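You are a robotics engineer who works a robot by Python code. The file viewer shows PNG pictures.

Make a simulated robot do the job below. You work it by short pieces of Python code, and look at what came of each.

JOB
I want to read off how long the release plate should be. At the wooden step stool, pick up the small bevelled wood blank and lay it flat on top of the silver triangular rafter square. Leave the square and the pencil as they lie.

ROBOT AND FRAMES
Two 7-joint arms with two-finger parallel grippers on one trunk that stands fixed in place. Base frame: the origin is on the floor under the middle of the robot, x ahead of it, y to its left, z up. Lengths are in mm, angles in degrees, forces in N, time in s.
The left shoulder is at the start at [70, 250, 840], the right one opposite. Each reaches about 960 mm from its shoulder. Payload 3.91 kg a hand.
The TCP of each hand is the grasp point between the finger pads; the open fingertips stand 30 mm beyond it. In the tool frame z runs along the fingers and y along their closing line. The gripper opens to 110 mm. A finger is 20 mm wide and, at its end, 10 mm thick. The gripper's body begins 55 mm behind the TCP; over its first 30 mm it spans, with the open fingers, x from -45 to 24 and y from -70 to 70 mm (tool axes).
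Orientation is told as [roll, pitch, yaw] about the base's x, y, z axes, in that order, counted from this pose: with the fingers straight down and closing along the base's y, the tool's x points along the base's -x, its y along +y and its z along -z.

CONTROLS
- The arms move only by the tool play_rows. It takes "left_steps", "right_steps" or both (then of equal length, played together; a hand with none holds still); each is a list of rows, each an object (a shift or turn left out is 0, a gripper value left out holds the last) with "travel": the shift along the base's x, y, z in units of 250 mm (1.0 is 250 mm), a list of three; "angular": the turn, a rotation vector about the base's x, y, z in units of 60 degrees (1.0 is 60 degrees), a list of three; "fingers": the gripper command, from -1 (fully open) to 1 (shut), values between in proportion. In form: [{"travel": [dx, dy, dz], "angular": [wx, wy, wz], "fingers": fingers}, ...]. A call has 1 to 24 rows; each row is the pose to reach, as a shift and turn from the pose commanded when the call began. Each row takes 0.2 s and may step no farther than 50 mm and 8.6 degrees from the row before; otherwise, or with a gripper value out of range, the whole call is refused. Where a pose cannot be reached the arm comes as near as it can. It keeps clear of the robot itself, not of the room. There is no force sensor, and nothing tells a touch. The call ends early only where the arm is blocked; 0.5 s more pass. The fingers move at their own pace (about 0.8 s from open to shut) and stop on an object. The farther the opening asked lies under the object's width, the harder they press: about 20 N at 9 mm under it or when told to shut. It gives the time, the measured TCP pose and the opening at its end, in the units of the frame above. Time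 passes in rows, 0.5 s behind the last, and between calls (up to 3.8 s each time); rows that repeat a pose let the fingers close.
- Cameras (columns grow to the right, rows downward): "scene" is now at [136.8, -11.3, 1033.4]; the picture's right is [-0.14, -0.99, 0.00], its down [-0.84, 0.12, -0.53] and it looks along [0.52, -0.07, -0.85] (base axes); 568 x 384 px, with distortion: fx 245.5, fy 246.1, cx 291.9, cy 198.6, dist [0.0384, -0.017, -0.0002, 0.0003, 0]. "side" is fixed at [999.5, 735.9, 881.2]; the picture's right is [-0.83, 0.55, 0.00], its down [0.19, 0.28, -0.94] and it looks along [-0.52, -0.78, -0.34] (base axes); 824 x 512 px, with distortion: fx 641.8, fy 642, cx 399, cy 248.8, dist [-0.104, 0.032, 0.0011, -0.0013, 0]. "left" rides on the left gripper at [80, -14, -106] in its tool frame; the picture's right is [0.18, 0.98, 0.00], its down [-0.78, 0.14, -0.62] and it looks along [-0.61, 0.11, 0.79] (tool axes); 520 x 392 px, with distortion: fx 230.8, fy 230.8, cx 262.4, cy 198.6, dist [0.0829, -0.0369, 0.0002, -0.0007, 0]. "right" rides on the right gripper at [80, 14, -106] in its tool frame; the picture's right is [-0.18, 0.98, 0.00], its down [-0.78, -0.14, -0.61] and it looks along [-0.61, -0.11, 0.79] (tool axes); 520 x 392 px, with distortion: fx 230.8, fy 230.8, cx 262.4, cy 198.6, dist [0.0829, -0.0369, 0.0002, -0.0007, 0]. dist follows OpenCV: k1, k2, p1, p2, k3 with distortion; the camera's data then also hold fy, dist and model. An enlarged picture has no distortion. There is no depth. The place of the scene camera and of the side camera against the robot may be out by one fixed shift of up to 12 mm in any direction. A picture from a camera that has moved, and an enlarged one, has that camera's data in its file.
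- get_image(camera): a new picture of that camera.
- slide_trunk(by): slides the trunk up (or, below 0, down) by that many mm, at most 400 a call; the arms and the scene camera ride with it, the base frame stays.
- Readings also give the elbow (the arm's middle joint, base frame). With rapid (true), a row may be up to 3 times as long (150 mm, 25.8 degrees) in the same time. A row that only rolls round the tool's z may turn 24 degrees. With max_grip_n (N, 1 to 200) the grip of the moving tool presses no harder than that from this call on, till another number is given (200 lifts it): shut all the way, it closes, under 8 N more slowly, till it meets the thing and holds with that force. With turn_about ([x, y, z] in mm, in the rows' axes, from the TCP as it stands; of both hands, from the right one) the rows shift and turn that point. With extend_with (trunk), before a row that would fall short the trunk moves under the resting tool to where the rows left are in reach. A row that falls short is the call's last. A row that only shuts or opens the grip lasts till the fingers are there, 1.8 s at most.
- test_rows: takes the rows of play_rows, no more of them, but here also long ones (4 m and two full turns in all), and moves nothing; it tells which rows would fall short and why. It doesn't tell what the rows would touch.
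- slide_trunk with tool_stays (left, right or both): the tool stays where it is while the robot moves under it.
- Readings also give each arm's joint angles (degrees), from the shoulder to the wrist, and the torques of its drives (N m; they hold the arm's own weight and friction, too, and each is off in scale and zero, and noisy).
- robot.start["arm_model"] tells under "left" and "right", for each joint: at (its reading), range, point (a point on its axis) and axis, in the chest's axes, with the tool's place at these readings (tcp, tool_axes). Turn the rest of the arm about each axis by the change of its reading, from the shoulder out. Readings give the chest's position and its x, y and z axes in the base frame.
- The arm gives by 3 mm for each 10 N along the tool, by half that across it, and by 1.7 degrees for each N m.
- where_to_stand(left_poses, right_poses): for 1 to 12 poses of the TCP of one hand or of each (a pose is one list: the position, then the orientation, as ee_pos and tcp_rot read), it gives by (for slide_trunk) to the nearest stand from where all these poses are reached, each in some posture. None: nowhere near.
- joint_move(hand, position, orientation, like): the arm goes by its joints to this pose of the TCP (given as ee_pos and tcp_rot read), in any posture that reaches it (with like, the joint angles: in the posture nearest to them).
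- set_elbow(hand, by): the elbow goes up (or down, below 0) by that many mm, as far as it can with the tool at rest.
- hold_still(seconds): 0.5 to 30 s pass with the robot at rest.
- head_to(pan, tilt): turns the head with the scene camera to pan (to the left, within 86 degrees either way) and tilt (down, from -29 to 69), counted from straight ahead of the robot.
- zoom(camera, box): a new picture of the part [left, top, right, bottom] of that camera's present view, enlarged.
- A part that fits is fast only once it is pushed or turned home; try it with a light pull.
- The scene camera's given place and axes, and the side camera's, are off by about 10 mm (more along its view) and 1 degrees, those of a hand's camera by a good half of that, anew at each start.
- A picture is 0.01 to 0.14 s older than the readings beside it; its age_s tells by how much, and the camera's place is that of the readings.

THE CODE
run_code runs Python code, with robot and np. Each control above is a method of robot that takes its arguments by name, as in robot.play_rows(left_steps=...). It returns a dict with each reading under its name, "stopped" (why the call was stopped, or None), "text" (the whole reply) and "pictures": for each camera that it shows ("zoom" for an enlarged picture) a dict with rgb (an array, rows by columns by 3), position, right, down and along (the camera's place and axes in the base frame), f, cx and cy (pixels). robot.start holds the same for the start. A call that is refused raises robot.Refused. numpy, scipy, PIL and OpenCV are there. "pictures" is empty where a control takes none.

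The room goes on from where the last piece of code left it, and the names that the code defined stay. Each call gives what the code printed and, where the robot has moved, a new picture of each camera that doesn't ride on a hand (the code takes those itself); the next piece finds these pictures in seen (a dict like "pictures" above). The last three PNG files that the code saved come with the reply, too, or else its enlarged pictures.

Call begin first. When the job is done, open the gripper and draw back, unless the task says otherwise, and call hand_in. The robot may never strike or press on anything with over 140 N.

Request:
begin()

```text
The code runs in /workdir/runs/start0.
time_s: 0.0
left_ee_pos: [432.0, 252.8, 785.4]
left_tcp_rot: [0.0, 0.1, 0.0]
left_grip_width: 109.9
left_joint angles: [81.6, 54.7, -55.2, 126.5, 103.2, -115.2, 73.3]
left_joint torques: [20.08, 2.53, 6.45, -3.36, -0.08, 0.02, 0.02]
left_elbow: [315.1, 565.2, 816.6]
right_ee_pos: [648.9, -242.6, 778.3]
right_tcp_rot: [0.0, 0.0, 0.0]
right_grip_width: 110.0
right_joint angles: [92.1, 39.2, -73.5, 86.2, -89.7, 107.7, -132.7]
right_joint torques: [28.86, -2.42, 10.12, -1.41, 0.21, 0.11, 0.19]
right_elbow: [392.7, -486.4, 856.4]
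trunk travel left (down, up): [-275.0, 665.0]
chest position: [3.6, -0.0, 839.9]
chest axes: [[1.0, 0.0, -0.0039], [0.0, 1.0, -0.0002], [0.0039, 0.0002, 1.0]]
head pan, tilt: [-7.9, 57.8]
at 0 s; pictures: scene, side
```

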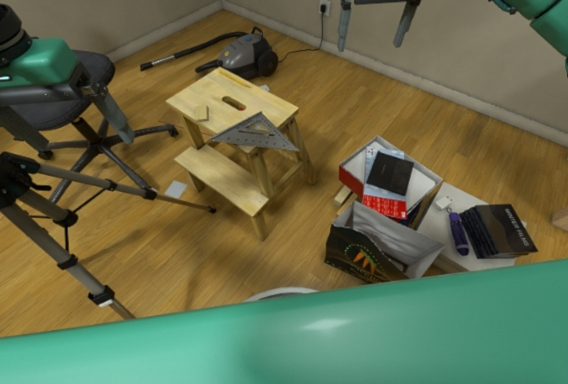

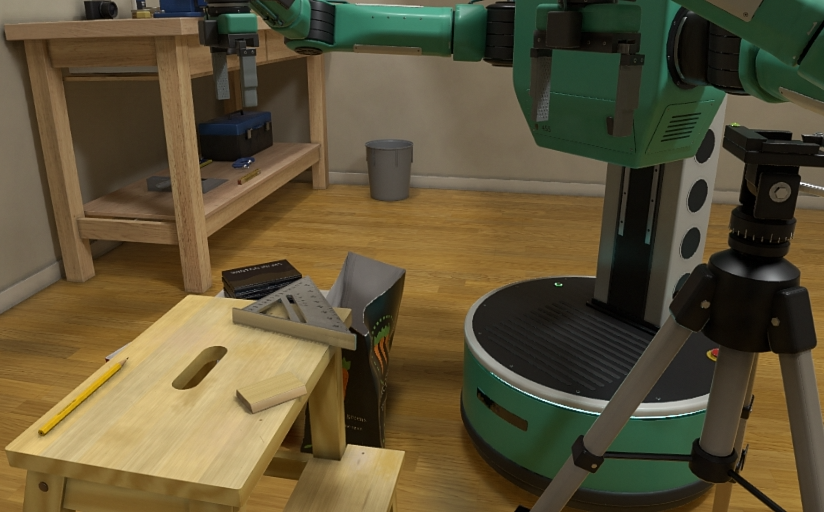

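```python
from PIL import Image
import cv2, json
print({k:v for k,v in robot.start.items() if k not in ('pictures','text')})
def save(p,name,scale=1):
    im=Image.fromarray(p['rgb'])
    if scale!=1: im=im.resize((int(im.width*scale),int(im.height*scale)),Image.LANCZOS)
    im.save(name)
def info(p): return {k:v for k,v in p.items() if k!='rgb'}
for k,p in robot.start['pictures'].items(): print(k,info(p))
z1=robot.zoom(camera='scene',box=[160,60,320,170])['pictures']['zoom']; print(info(z1),z1['rgb'].shape)
z2=robot.zoom(camera='side',box=[180,260,400,430])['pictures']['zoom']; print(info(z2),z2['rgb'].shape)
l=robot.get_image(camera='left')['pictures']['left']; print(info(l))
save(z1,'z1.png');save(z2,'z2.png');save(l,'l.png',2)
```

```text
{'stopped': None, 'time_s': 0.0, 'left_ee_pos': [432.0, 252.8, 785.4], 'left_tcp_rot': [0.0, 0.1, 0.0], 'left_grip_width': 109.9, 'left_joint angles': [81.6, 54.7, -55.2, 126.5, 103.2, -115.2, 73.3], 'left_joint torques': [20.08, 2.53, 6.45, -3.36, -0.08, 0.02, 0.02], 'left_elbow': [315.1, 565.2, 816.6], 'right_ee_pos': [648.9, -242.6, 778.3], 'right_tcp_rot': [0.0, 0.0, 0.0], 'right_grip_width': 110.0, 'right_joint angles': [92.1, 39.2, -73.5, 86.2, -89.7, 107.7, -132.7], 'right_joint torques': [28.86, -2.42, 10.12, -1.41, 0.21, 0.11, 0.19], 'right_elbow': [392.7, -486.4, 856.4], 'trunk travel left (down, up)': [-275.0, 665.0], 'chest position': [3.6, -0.0, 839.9], 'chest axes': [[1.0, 0.0, -0.0039], [0.0, 1.0, -0.0002], [0.0039, 0.0002, 1.0]], 'head pan, tilt': [-7.9, 57.8], 'arm_model': {'left': {'at': [81.6, 54.67, -55.16, 126.47, 103.25, -115.18, 73.28], 'range': [[-66.0, 170.0], [-23.0, 147.0], [-147.0, 147.0], [2.0, 144.0], [-164.0, 164.0], [-115.0, 115.0], [-172.0, 172.0]], 'point': [[66.7, 174.2, 0.6], [66.7, 249.8, 0.6],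 [135.4, 347.7, -9.2], [310.6, 566.6, -22.8], [359.2, 471.5, 32.0], [424.1, 253.4, 139.4], [424.4, 253.5, 84.4]], 'axis': [[0.0, -1.0, -0.0002], [0.1423, -0.0002, 0.9898], [-0.5725, -0.8158, 0.0821], [0.3446, -0.3302, -0.8787], [-0.258, 0.8667, -0.4269], [-0.9576, -0.2882, -0.0064], [-0.0066, -0.0003, 1.0]], 'slides': [False, False, False, False, False, False, False], 'tcp': [425.3, 253.5, -50.6], 'tool_axes': [[-1.0, -0.0004, -0.0066], [-0.0004, 1.0, 0.0003], [0.0066, 0.0003, -1.0]]}, 'right': {'at': [92.07, 39.22, -73.53, 86.22, -89.69, 107.71, -132.74], 'range': [[-66.0, 170.0], [-23.0, 147.0], [-147.0, 147.0], [2.0, 144.0], [-164.0, 164.0], [-115.0, 115.0], [-172.0, 172.0]], 'point': [[66.7, -174.6, 0.6], [66.7, -250.2, 0.5], [159.6, -326.1, 4.2], [388.2, -488.3, 19.0], [479.2, -419.0, 55.8], [641.3, -243.0, 133.6], [641.7, -243.0, 78.6]], 'axis': [[0.0, -1.0, -0.0002], [0.04, 0.0002, -0.9992], [0.7741, -0.6323, 0.0309], [-0.2174, -0.2198, 0.951], [0.6444, 0.6995, 0.309], [-0.7343, 0.6788, -0.0053], [0.0072, 0.0001, -1.0]], 'slides': [False, False, False, False, False, False, False], 'tcp': [642.7, -243.0, -56.4], 'tool_axes': [[-1.0, 0.0002, -0.0072], [0.0002, 1.0, 0.0001], [0.0072, 0.0001, -1.0]]}}}
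scene {'position': array([ 136.8,  -11.3, 1033.4]), 'right': array([-1.379e-01, -9.904e-01,  8.000e-04]), 'down': array([-0.8405,  0.1166, -0.5291]), 'along': array([ 0.5239, -0.0736, -0.8486]), 'f': 245.5, 'cx': 291.9, 'cy': 198.6, 'fy': 246.1, 'dist': array([ 0.0384, -0.017 , -0.0002,  0.0003,  0.    ]), 'model': 'radial', 'age_s': 0.086}
right {'position': array([ 569.7, -227.1,  883.3]), 'right': array([ 1.789e-01,  9.839e-01, -8.000e-04]), 'down': array([ 0.776 , -0.1405,  0.6148]), 'along': array([ 0.6048, -0.1107, -0.7886]), 'f': 230.8, 'cx': 262.4, 'cy': 198.6, 'fy': 230.8, 'dist': array([ 0.0829, -0.0369,  0.0002, -0.0007,  0.    ]), 'model': 'radial', 'age_s': 0.091}
left {'position': array([351.3, 240.1, 893.4]), 'right': array([-0.1785,  0.9839, -0.001 ]), 'down': array([0.7762, 0.1414, 0.6145]), 'along': array([ 0.6048,  0.1088, -0.7889]), 'f': 230.8, 'cx': 262.4, 'cy': 198.6, 'fy': 230.8, 'dist': array([ 0.0829, -0.0369,  0.0002, -0.0007,  0.    ]), 'model': 'radial', 'age_s': 0.108}
side {'position': array([999.5, 735.9, 881.2]), 'right': array([-0.8325,  0.554 ,  0.    ]), 'down': array([ 0.1886,  0.2834, -0.9403]), 'along': array([-0.5209, -0.7828, -0.3404]), 'f': 641.8, 'cx': 399.0, 'cy': 248.8, 'fy': 642.0, 'dist': array([-0.104 ,  0.032 ,  0.0011, -0.0013,  0.    ]), 'model': 'radial', 'age_s': 0.117}
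{'position': array([ 136.8,  -11.3, 1033.4]), 'right': array([-1.379e-01, -9.904e-01,  8.000e-04]), 'down': array([-0.8405,  0.1166, -0.5291]), 'along': array([ 0.5239, -0.0736, -0.8486]), 'f': 866.4, 'cx': 464.9, 'cy': 482.5, 'age_s': 0.086} (383, 568, 3)
{'position': array([999.5, 735.9, 881.2]), 'right': array([-0.8325,  0.554 ,  0.    ]), 'down': array([ 0.1886,  0.2834, -0.9403]), 'along': array([-0.5209, -0.7828, -0.3404]), 'f': 1894.4, 'cx': 739.3, 'cy': -33.2, 'age_s': 0.117} (511, 824, 3)
{'position': array([351.3, 240.1, 893.4]), 'right': array([-0.1785,  0.9839, -0.001 ]), 'down': array([0.7762, 0.1414, 0.6145]), 'along': array([ 0.6048,  0.1088, -0.7889]), 'f': 230.8, 'cx': 262.4, 'cy': 198.6, 'fy': 230.8, 'dist': array([ 0.0829, -0.0369,  0.0002, -0.0007,  0.    ]), 'model': 'radial', 'age_s': 0.108}
at 0 s; pictures: z1.png, z2.png, l.png
```

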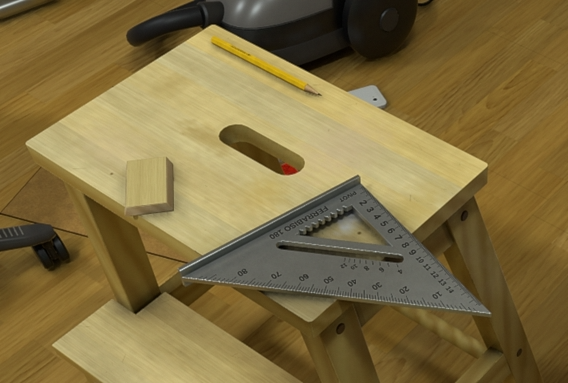

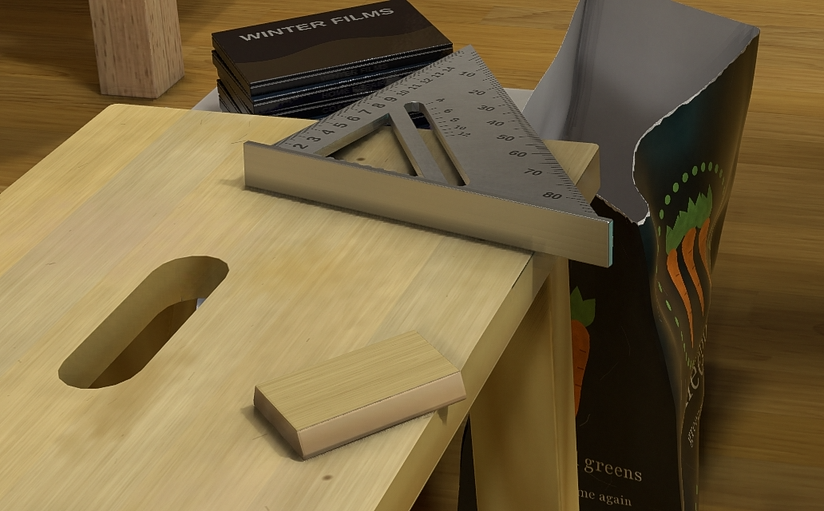

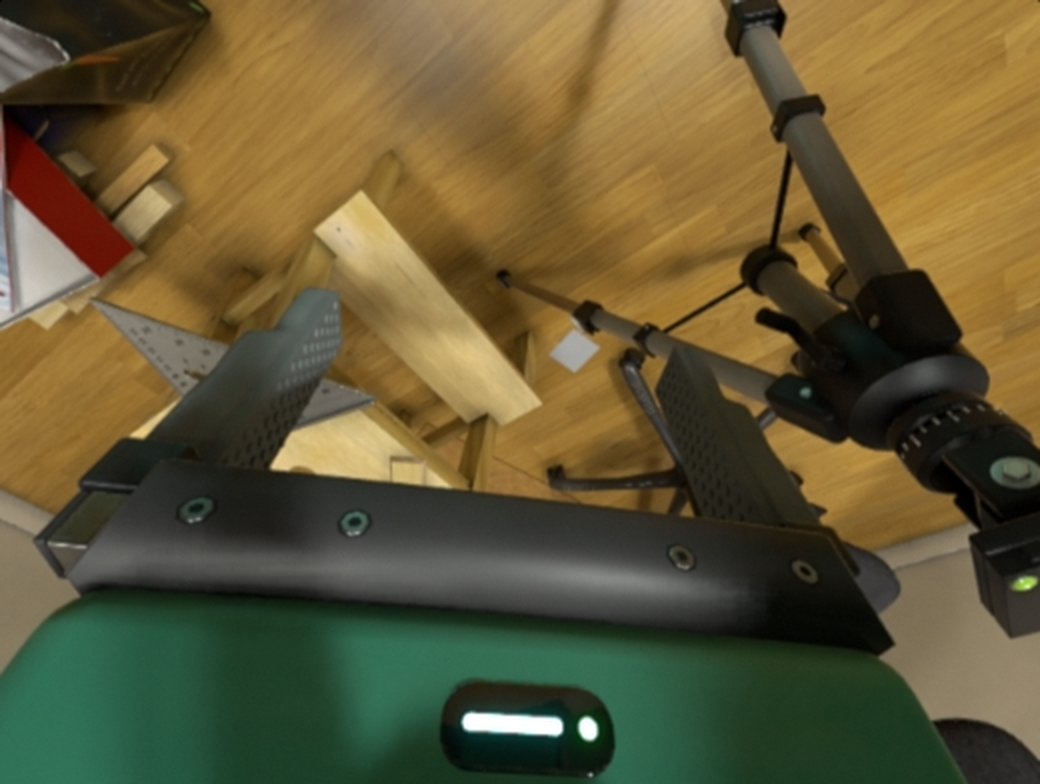

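```python
def ray(p,uv):
    u,v=uv
    fy=p.get('fy',p['f'])
    if 'dist' in p and p['dist'] is not None:
        K=np.array([[p['f'],0,p['cx']],[0,fy,p['cy']],[0,0,1]])
        x,y=cv2.undistortPoints(np.array([[[u,v]]],float),K,np.array(p['dist'],float))[0,0]
    else:
        x=(u-p['cx'])/p['f'];y=(v-p['cy'])/fy
    d=np.array(p['along'])+x*np.array(p['right'])+y*np.array(p['down'])
    return np.array(p['position'],float),d/np.linalg.norm(d)
def tri(*obs):
    A=np.zeros((3,3));b=np.zeros(3);R=[]
    for p,uv in obs:
        o,d=ray(p,uv);M=np.eye(3)-np.outer(d,d);A+=M;b+=M@o;R.append((o,M))
    X=np.linalg.solve(A,b)
    return X.round(1),[round(float(np.linalg.norm(M@(X-o))),1) for o,M in R]
def onz(p,uv,z):
    o,d=ray(p,uv);return (o+d*(z-o[2])/d[2]).round(1)
def proj(p,X):
    X=np.atleast_2d(np.array(X,float))-np.array(p['position'])
    c=np.stack([X@p['right'],X@p['down'],X@p['along']],1)
    K=np.array([[p['f'],0,p['cx']],[0,p.get('fy',p['f']),p['cy']],[0,0,1]])
    d=np.array(p['dist'],float) if 'dist' in p else np.zeros(5)
    return cv2.projectPoints(c,np.zeros(3),np.zeros(3),K,d)[0][:,0]
print('sq tip',tri((z1,(490,315)),(z2,(471,45))))
print('fence pivot top',tri((z1,(358,176)),(z2,(245,142))))
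print('fence end top',tri((z1,(180,270)),(z2,(611,221))))
print('stool corner FR',tri((z1,(310,323)),(z2,(598,144))))
print('stool corner BR',tri((z1,(487,166)),(z2,(112,104))))
print('blank top',tri((z1,(127,160)),(z2,(298,430))),tri((z1,(166,156)),(z2,(255,387))),tri((z1,(166,203)),(z2,(415,331))),tri((z1,(125,208)),(z2,(460,371))))
save(robot.zoom(camera='scene',box=[185,95,225,130])['pictures']['zoom'],'z3.png')
save(robot.zoom(camera='side',box=[225,360,320,425])['pictures']['zoom'],'z4.png')
save(robot.zoom(camera='side',box=[225,270,365,360])['pictures']['zoom'],'z5.png')
```

```text
sq tip (array([613.1, -97.7, 510.5]), [1.6, 1.6])
fence pivot top (array([766.6,  -4.2, 533. ]), [3.1, 3.1])
fence end top (array([672.2, 146.2, 532.8]), [3.9, 3.9])
stool corner FR (array([620.8,  46.9, 513.3]), [2.6, 2.6])
stool corner BR (array([ 790.8, -122.3,  512.7]), [2.4, 2.4])
blank top (array([825.3, 200.9, 524.1]), [5.3, 5.3]) (array([827.4, 166.5, 523.3]), [5.1, 5.1]) (array([765.4, 163.9, 523. ]), [4.3, 4.3]) (array([763.9, 198.5, 523.3]), [4.1, 4.1])
at 0 s; pictures: z3.png, z4.png, z5.png
```

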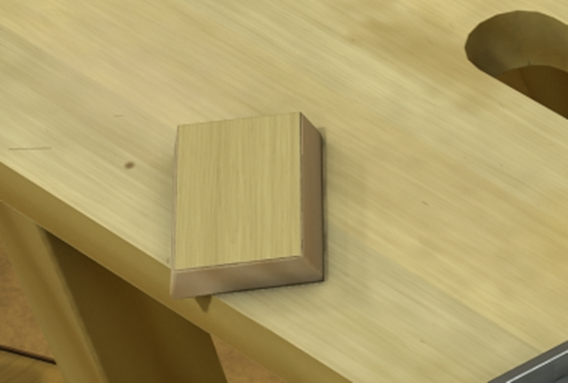

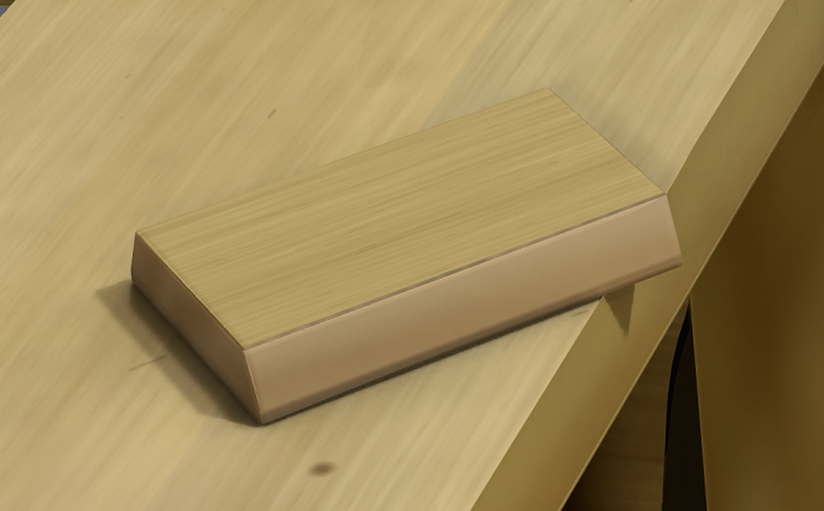

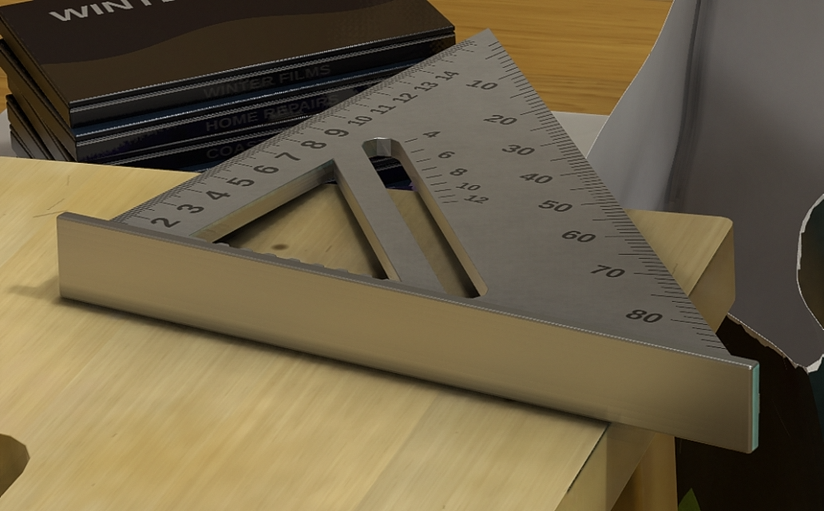

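```python
S=robot.start['pictures']
side=robot.get_image(camera='side')['pictures']['side']
scene=robot.get_image(camera='scene')['pictures']['scene']
save(side,'side.png',1.6); save(scene,'scene.png',2)
print('bolt',tri((side,(778,190)),(l,(1015/2,470/2))))
print('collar',tri((side,(715,463)),(l,(770/2,270/2))))
print('plate',tri((side,(735,135)),(l,(975/2,540/2))))
print('collar',tri((side,(715,463)),(scene,(66,217))))
```

```text
bolt (array([465. , 490.2, 747.5]), [8.1, 8.1])
collar (array([478.7, 493.6, 484.6]), [4.7, 4.7])
plate (array([471.7, 446.6, 786.1]), [10.1, 10.1])
collar (array([491.4, 498.6, 493.4]), [5.5, 5.5])
at 0 s; pictures: side.png, scene.png
```

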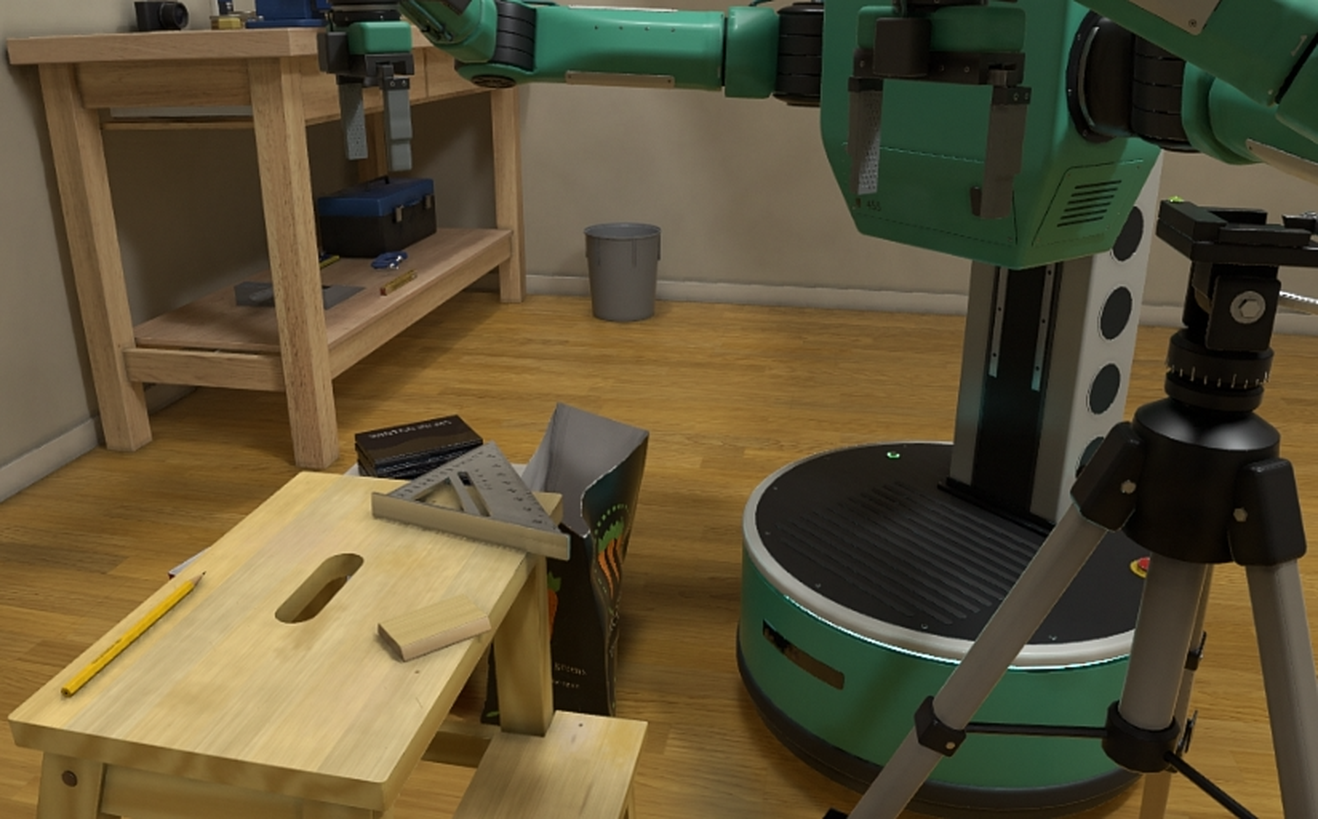

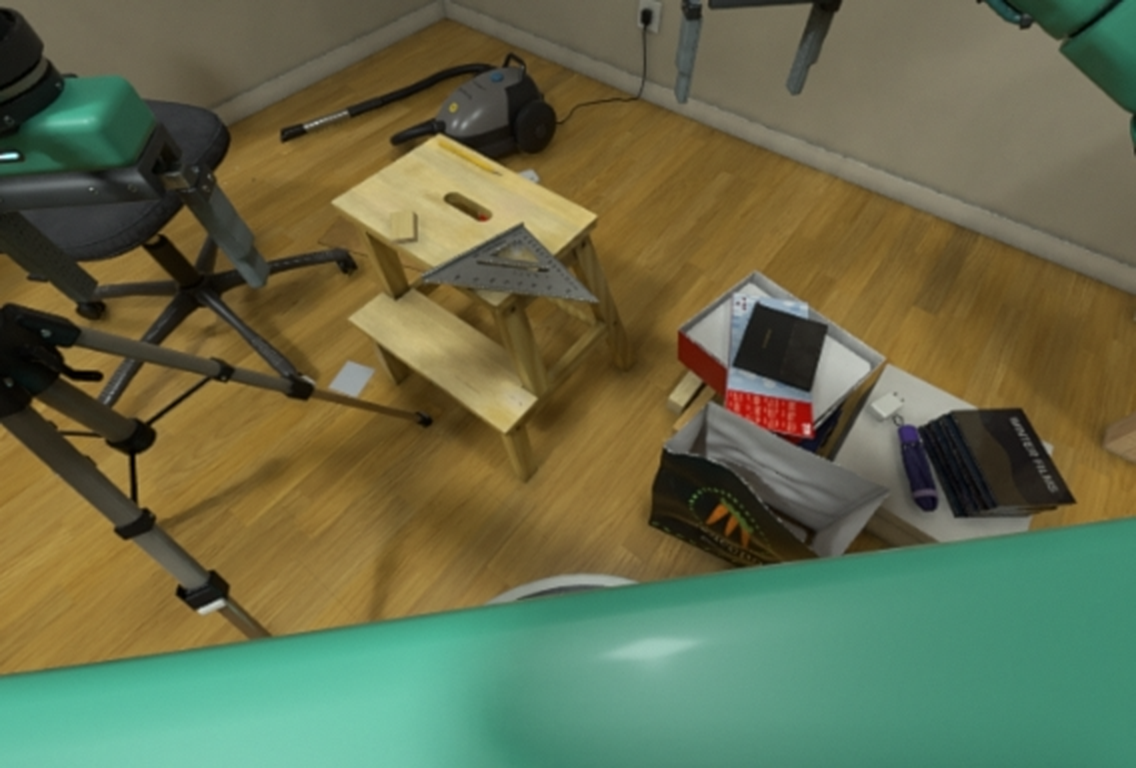

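```python
r=robot.head_to(pan=55,tilt=30)
print(r['text'])
p=robot.get_image(camera='scene')['pictures']['scene']; save(p,'scene.png',2); pl=p
```

```text
time_s: 1.7
left_ee_pos: [431.9, 253.2, 785.6]
left_tcp_rot: [0.0, 0.1, 0.0]
left_grip_width: 109.9
left_joint angles: [81.6, 54.7, -55.1, 126.5, 103.3, -115.2, 73.2]
left_joint torques: [20.53, 1.88, 6.57, -3.3, -0.1, -0.03, 0.04]
left_elbow: [315.1, 565.2, 816.6]
right_ee_pos: [648.8, -242.2, 778.4]
right_tcp_rot: [0.0, 0.1, 0.0]
right_grip_width: 110.0
right_joint angles: [92.1, 39.2, -73.5, 86.2, -89.6, 107.8, -132.7]
right_joint torques: [29.48, -1.95, 10.96, -1.61, 0.19, 0.06, 0.26]
right_elbow: [392.7, -486.4, 856.4]
trunk travel left (down, up): [-275.0, 665.0]
chest position: [3.6, -0.0, 839.9]
chest axes: [[1.0, 0.0, -0.0039], [0.0, 1.0, -0.0002], [0.0039, 0.0002, 1.0]]
head pan, tilt: [54.9, 30.1]
at 2 s; pictures: scene, side, scene.png
```

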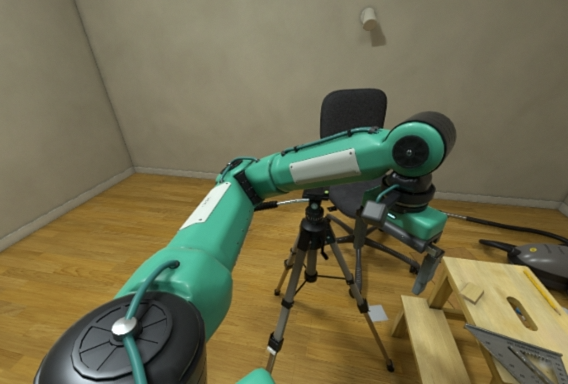

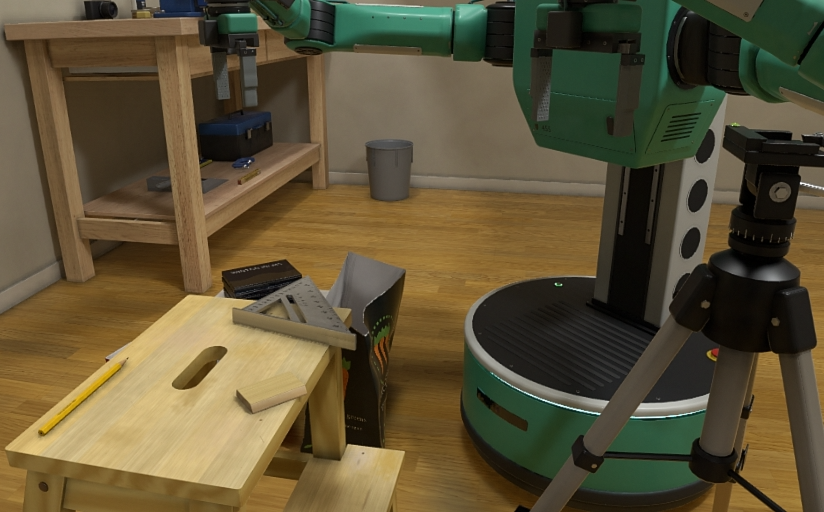

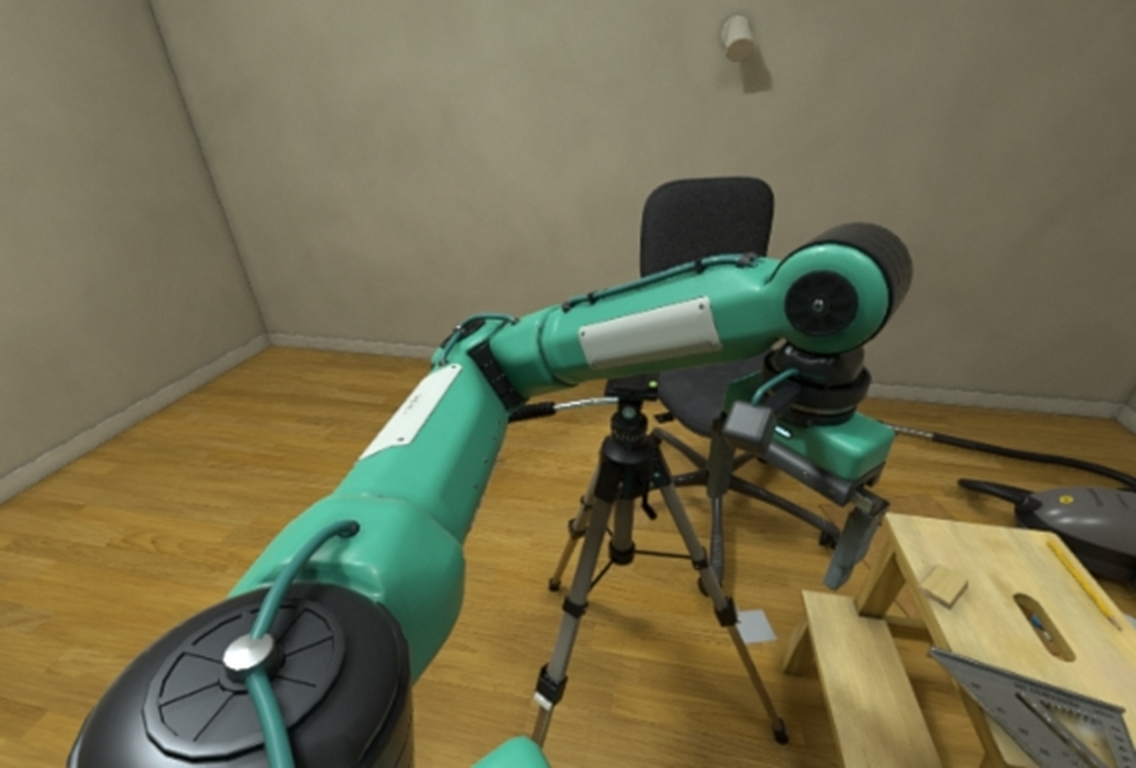

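```python
r=robot.set_elbow(hand='left',by=280)
print(r['text'])
r=robot.head_to(pan=15,tilt=42)
```

```text
time_s: 4.3
left_ee_pos: [431.6, 253.1, 785.7]
left_tcp_rot: [0.0, 0.1, 0.0]
left_grip_width: 109.9
left_joint angles: [154.1, 46.1, -142.9, 126.5, 123.9, -70.3, 54.4]
left_joint torques: [16.08, -7.51, 5.58, -7.25, -0.02, -0.1, 0.0]
left_elbow: [209.0, 529.4, 1091.5]
right_ee_pos: [648.5, -242.9, 778.2]
right_tcp_rot: [0.0, 0.1, 0.0]
right_grip_width: 110.0
right_joint angles: [91.5, 39.0, -72.8, 86.2, -90.1, 108.2, -132.7]
right_joint torques: [30.17, -1.58, 10.77, -1.41, 0.22, 0.14, 0.17]
right_elbow: [391.7, -485.5, 853.4]
trunk travel left (down, up): [-275.0, 665.0]
chest position: [3.4, -0.4, 840.9]
chest axes: [[1.0, 0.0, -0.0033], [0.0, 1.0, 0.0005], [0.0033, -0.0005, 1.0]]
head pan, tilt: [55.0, 30.1]
at 6 s; pictures: scene, side
```

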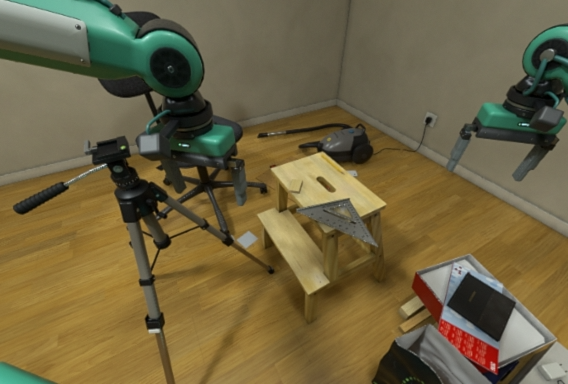

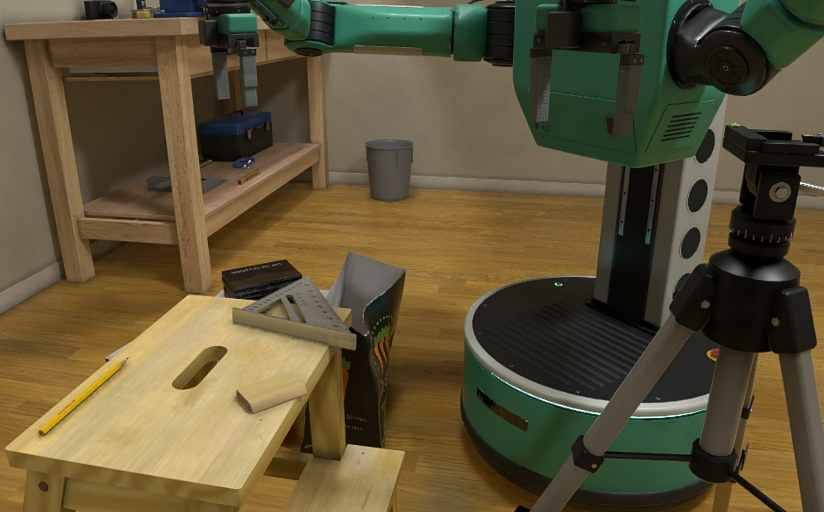

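```python
from scipy.spatial.transform import Rotation as Rot
R0=np.diag([-1.,1,-1])
def Rof(rpy): return Rot.from_euler('xyz',rpy,degrees=True)
cmd={'p':np.array([431.8,253.0,785.6]),'R':Rof([0,0.05,0])}
def brief(r):
    print('t',r['time_s'],'pos',r['left_ee_pos'],'rot',r['left_tcp_rot'],'w',r['left_grip_width'],'elb',r['left_elbow'],'q',r['left_joint angles'],'chest z',r['chest position'][2],'stopped',r['stopped'])
def rows_to(p,R=None,step=30,astep=6,fingers=None,nmin=1):
    dp=np.array(p,float)-cmd['p']
    if R is None: R=cmd['R']
    if not isinstance(R,Rot): R=Rof(R)
    rv=(R*cmd['R'].inv()).as_rotvec(degrees=True)
    n=int(max(nmin,np.ceil(np.linalg.norm(dp)/step),np.ceil(np.linalg.norm(rv)/astep)))
    assert n<=24,n
    rows=[]
    for i in range(1,n+1):
        row={'travel':list(dp*i/n/250),'angular':list(rv*i/n/60)}
        if fingers is not None: row['fingers']=fingers
        rows.append(row)
    return rows,R
def move(p,R=None,step=30,astep=6,fingers=None,nmin=1,**kw):
    rows,R=rows_to(p,R,step,astep,fingers,nmin)
    r=robot.play_rows(left_steps=rows,**kw)
    cmd['p']=np.array(p,float);cmd['R']=R
    brief(r)
    if r['stopped'] or np.linalg.norm(np.array(r['left_ee_pos'])-cmd['p'])>4: print('!!',r['text'])
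    return r
rows,_=rows_to([680,130,760],[0,0,0]);print(robot.test_rows(left_steps=rows)['text'])
r=move([550,170,780],[0,0,0])
```

```text
every row is in reach
t 7.8 pos [548.7, 170.3, 781.5] rot [0.0, 0.1, 0.0] w 109.9 elb [332.1, 461.3, 1052.9] q [131.1, 34.6, -123.4, 105.0, 120.6, -76.0, 56.7] chest z 838.6 stopped None
at 8 s; pictures: scene, side
```

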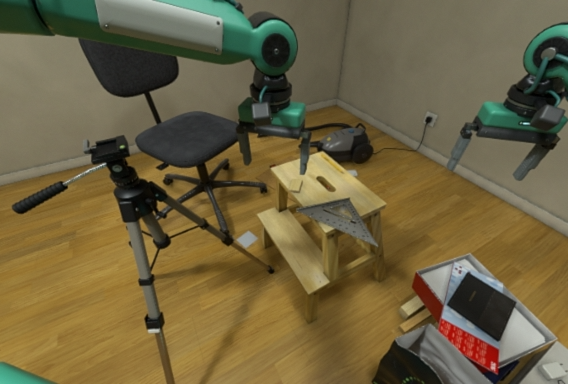

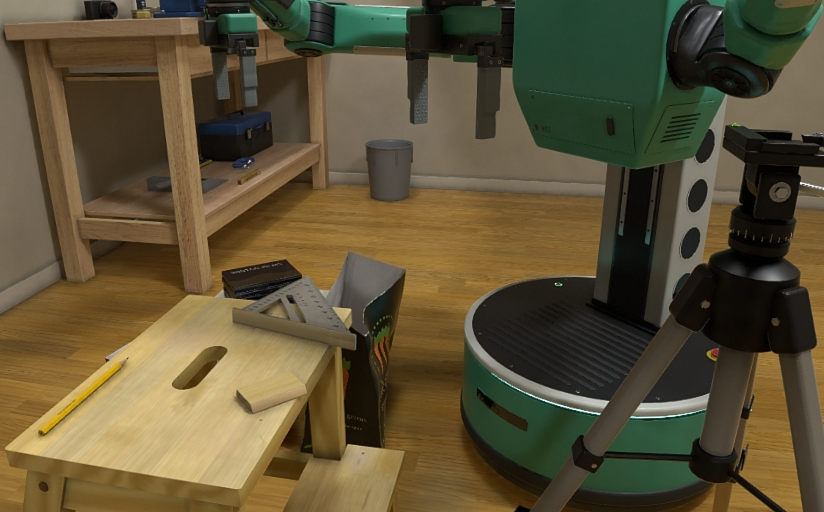

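```python
r=move([700,70,700],[0,0,0])
def L():
    return robot.get_image(camera='left')['pictures']['left']
def Z(cam,box):
    return robot.zoom(camera=cam,box=[int(b) for b in box])['pictures']['zoom']
A=L();save(A,'l.png',2);print(info(A))
```

```text
t 9.8 pos [700.1, 69.2, 701.3] rot [0.0, 0.2, 0.0] w 109.9 elb [435.5, 322.5, 981.2] q [112.6, 12.6, -121.8, 69.8, 120.8, -74.8, 46.8] chest z 839.1 stopped None
{'position': array([621.3,  55.5, 808. ]), 'right': array([-0.1774,  0.9841,  0.0016]), 'down': array([0.7776, 0.1392, 0.6132]), 'along': array([ 0.6032,  0.1101, -0.79  ]), 'f': 230.8, 'cx': 262.4, 'cy': 198.6, 'fy': 230.8, 'dist': array([ 0.0829, -0.0369,  0.0002, -0.0007,  0.    ]), 'model': 'radial', 'age_s': 0.114}
at 10 s; pictures: scene, side, l.png
```

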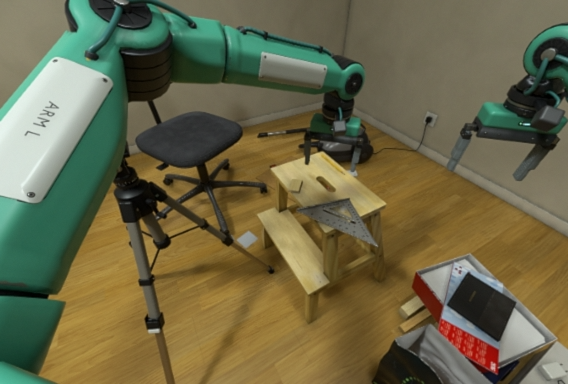

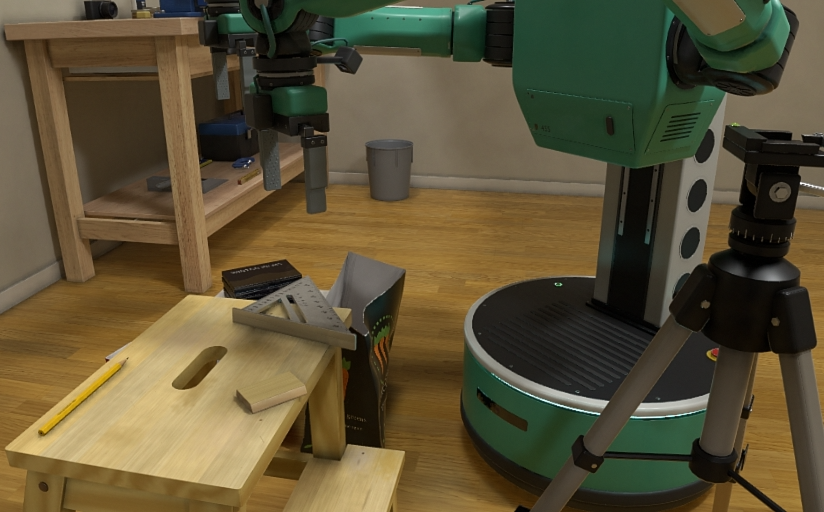

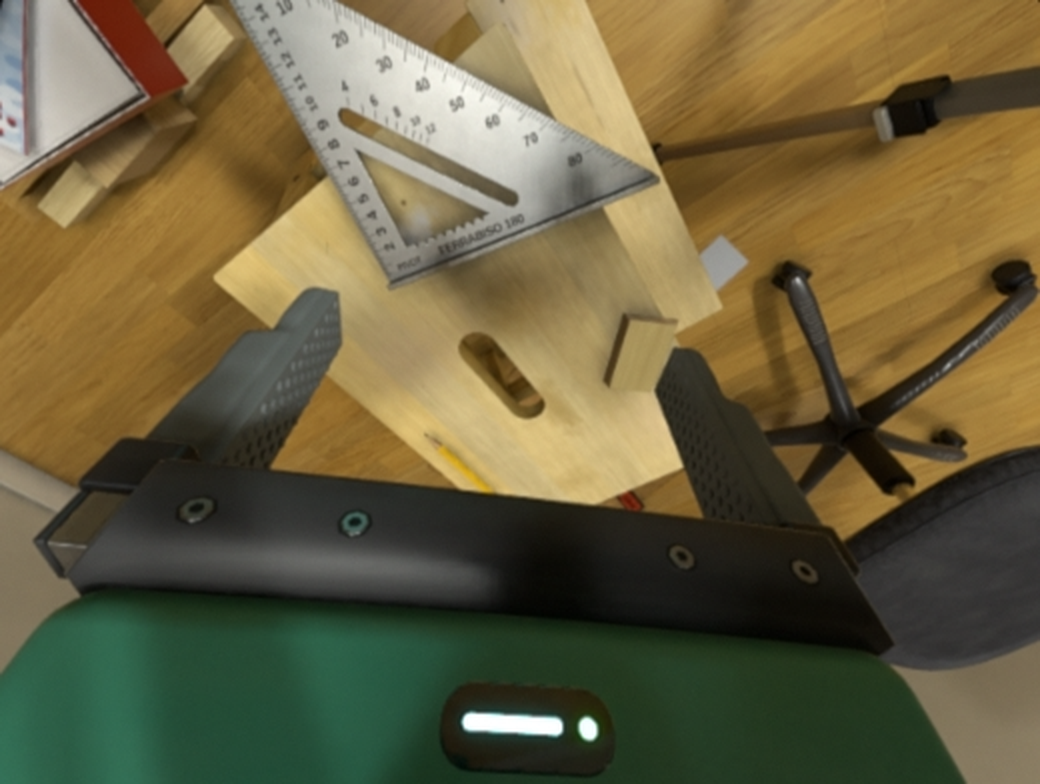

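```python
A1=Z('left',[100,0,350,188]); A2=Z('left',[280,140,370,208])
sA=Z('side',[240,150,350,230]); posA=np.array(r['left_ee_pos'])
save(A1,'a1.png',2);save(A2,'a2.png',2);save(sA,'sa.png')
print(A1['rgb'].shape,A2['rgb'].shape)
```

```text
(392, 520, 3) (392, 520, 3)
at 10 s; pictures: a1.png, a2.png, sa.png
```

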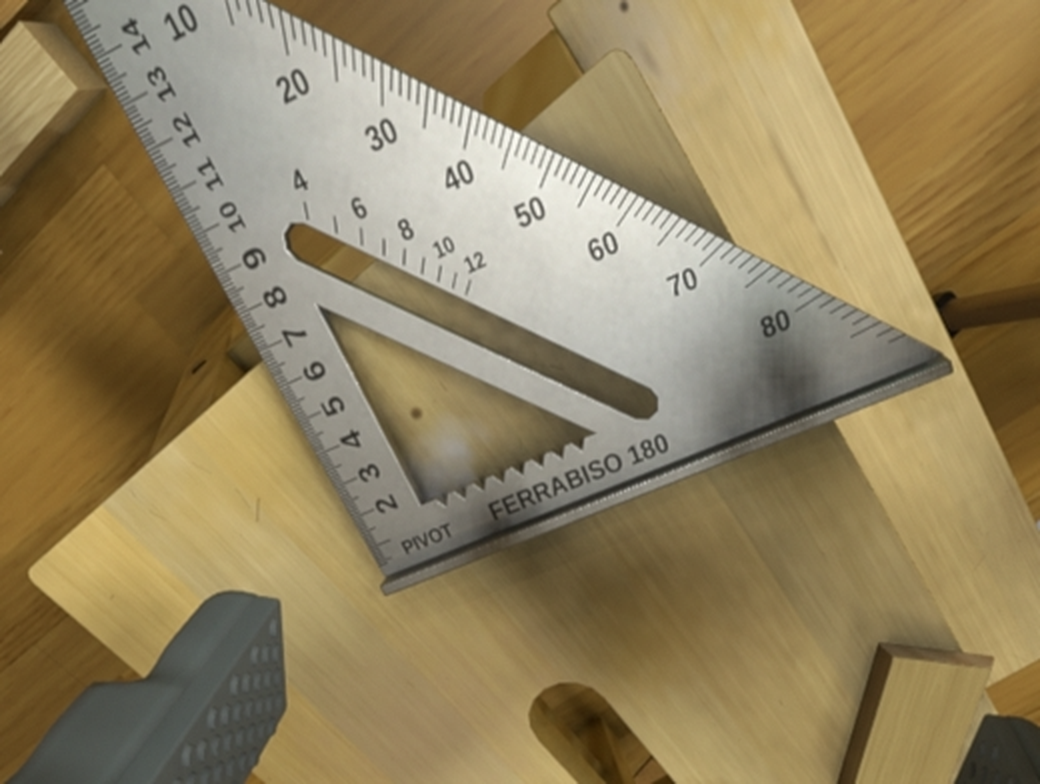

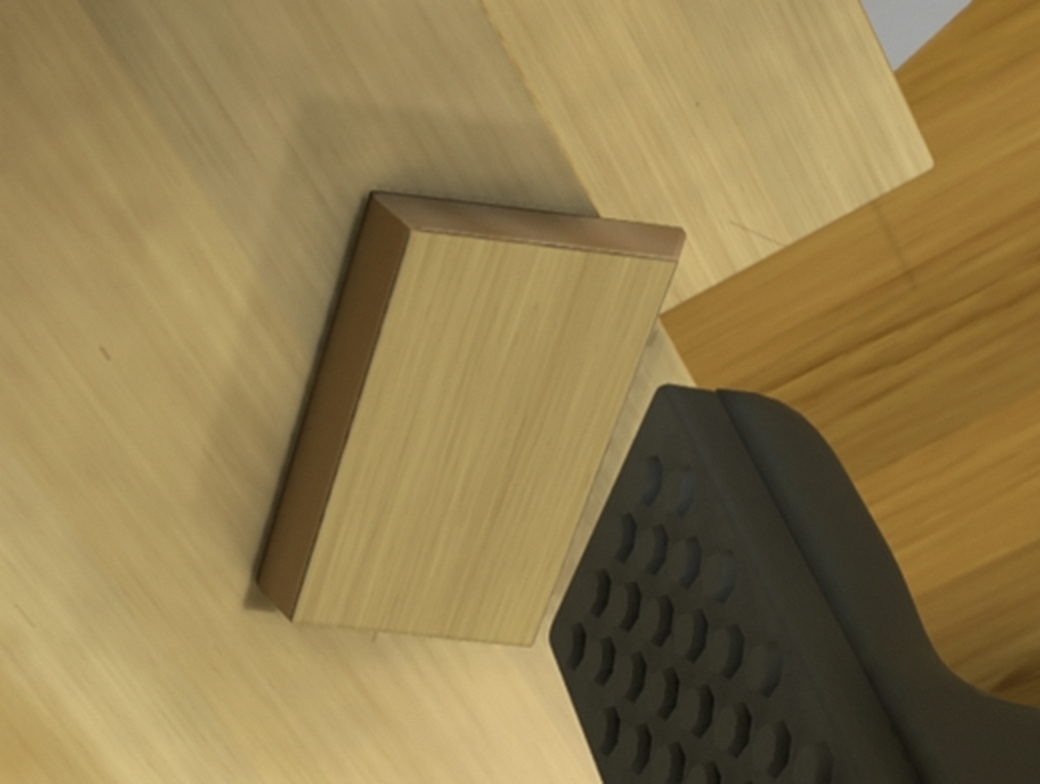

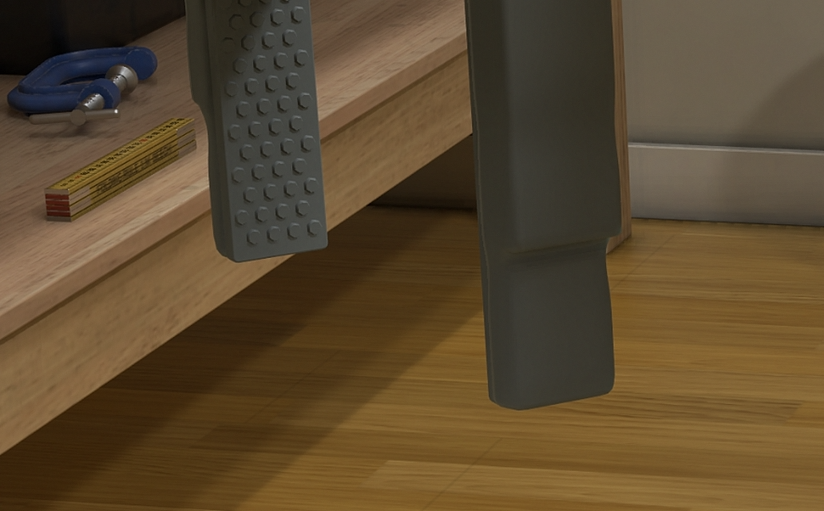

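```python
r=move([780,170,610],[0,0,0])
B=L();save(B,'l.png',2);posB=np.array(r['left_ee_pos'])
c=proj(B,[795,183,515])[0];print(c)
B2=Z('left',[c[0]-70,c[1]-53,c[0]+70,c[1]+53]);save(B2,'b2.png',2)
c=proj(side,posB+[0,0,-30])[0]
sB=Z('side',[c[0]-65,c[1]-40,c[0]+65,c[1]+40]);save(sB,'sb.png')
```

```text
t 11.4 pos [780.1, 171.8, 609.7] rot [-0.1, 0.2, 0.0] w 109.9 elb [457.6, 333.4, 904.4] q [100.8, 14.1, -124.6, 51.5, 119.2, -72.9, 29.6] chest z 839.5 stopped None
[272.20740216 151.16524828]
at 11 s; pictures: scene, side, l.png, b2.png, sb.png
```

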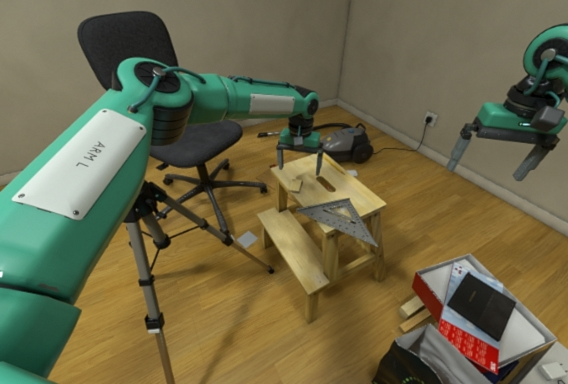

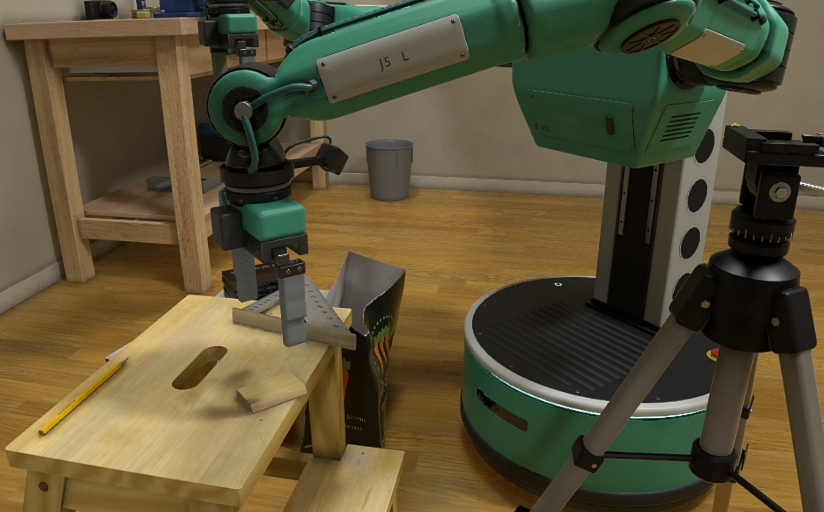

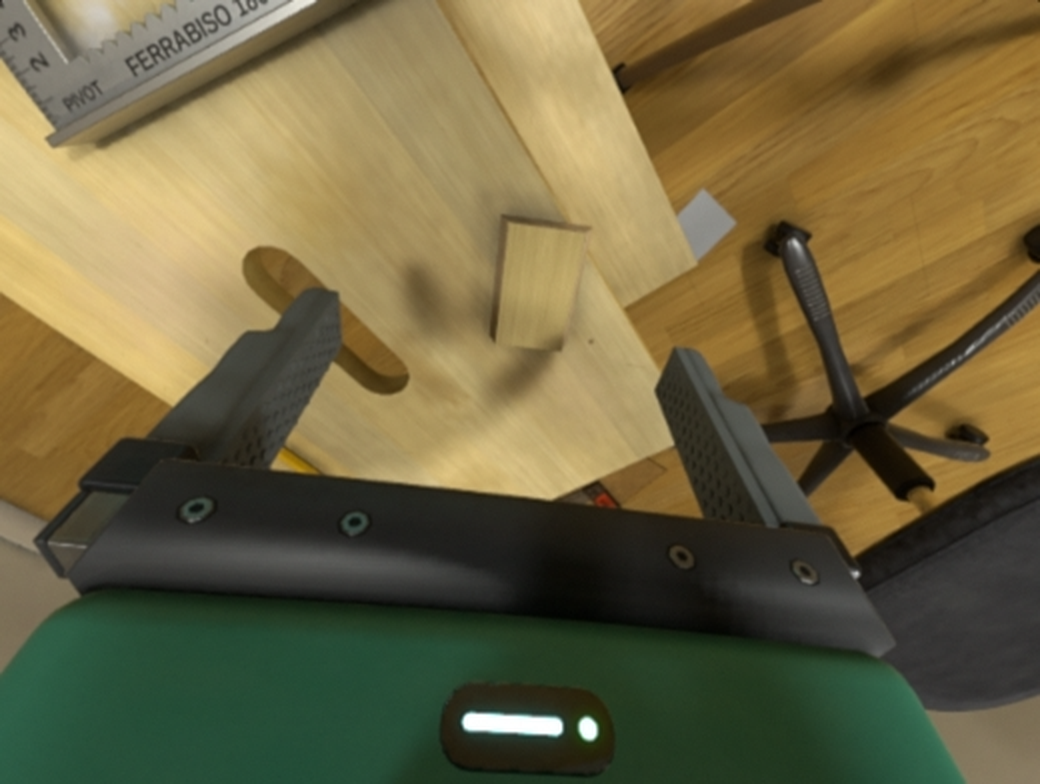

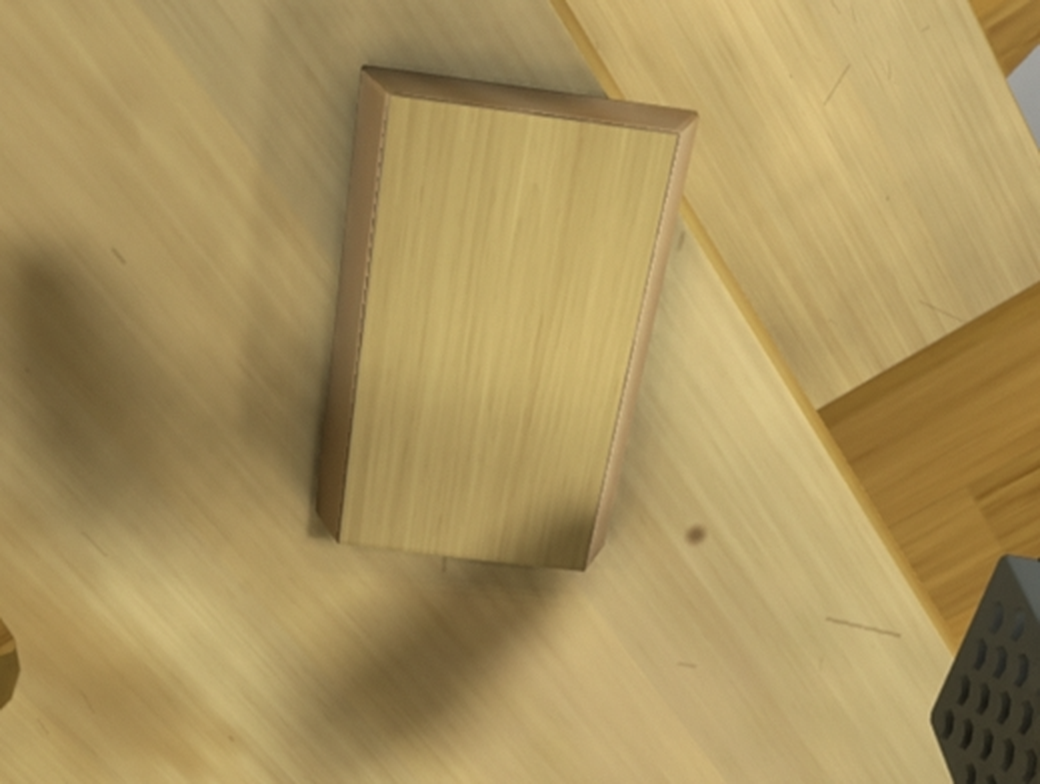

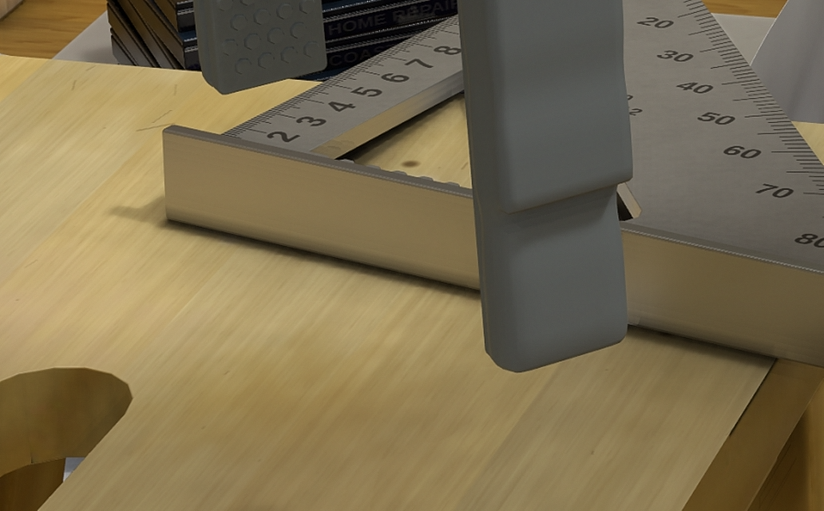

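```python
r=move([792,175,600],[0,0,-87.5])
C=L();save(C,'l.png',2);posC=np.array(r['left_ee_pos']);rotC=r['left_tcp_rot']
c=proj(C,[795,183,515])[0];print(c)
C2=Z('left',[c[0]-70,c[1]-53,c[0]+70,c[1]+53]);save(C2,'c2.png',2)
c=proj(side,posC+[0,0,-30])[0]
sC=Z('side',[c[0]-80,c[1]-35,c[0]+80,c[1]+65]);save(sC,'sc.png')
```

```text
t 14.9 pos [790.4, 176.6, 601.0] rot [-0.3, 0.1, -87.5] w 109.9 elb [461.1, 331.0, 874.2] q [95.9, 14.2, -116.3, 46.4, 111.7, -76.5, -59.4] chest z 842.9 stopped None
[269.28581225 129.10869895]
at 15 s; pictures: scene, side, l.png, c2.png, sc.png
```

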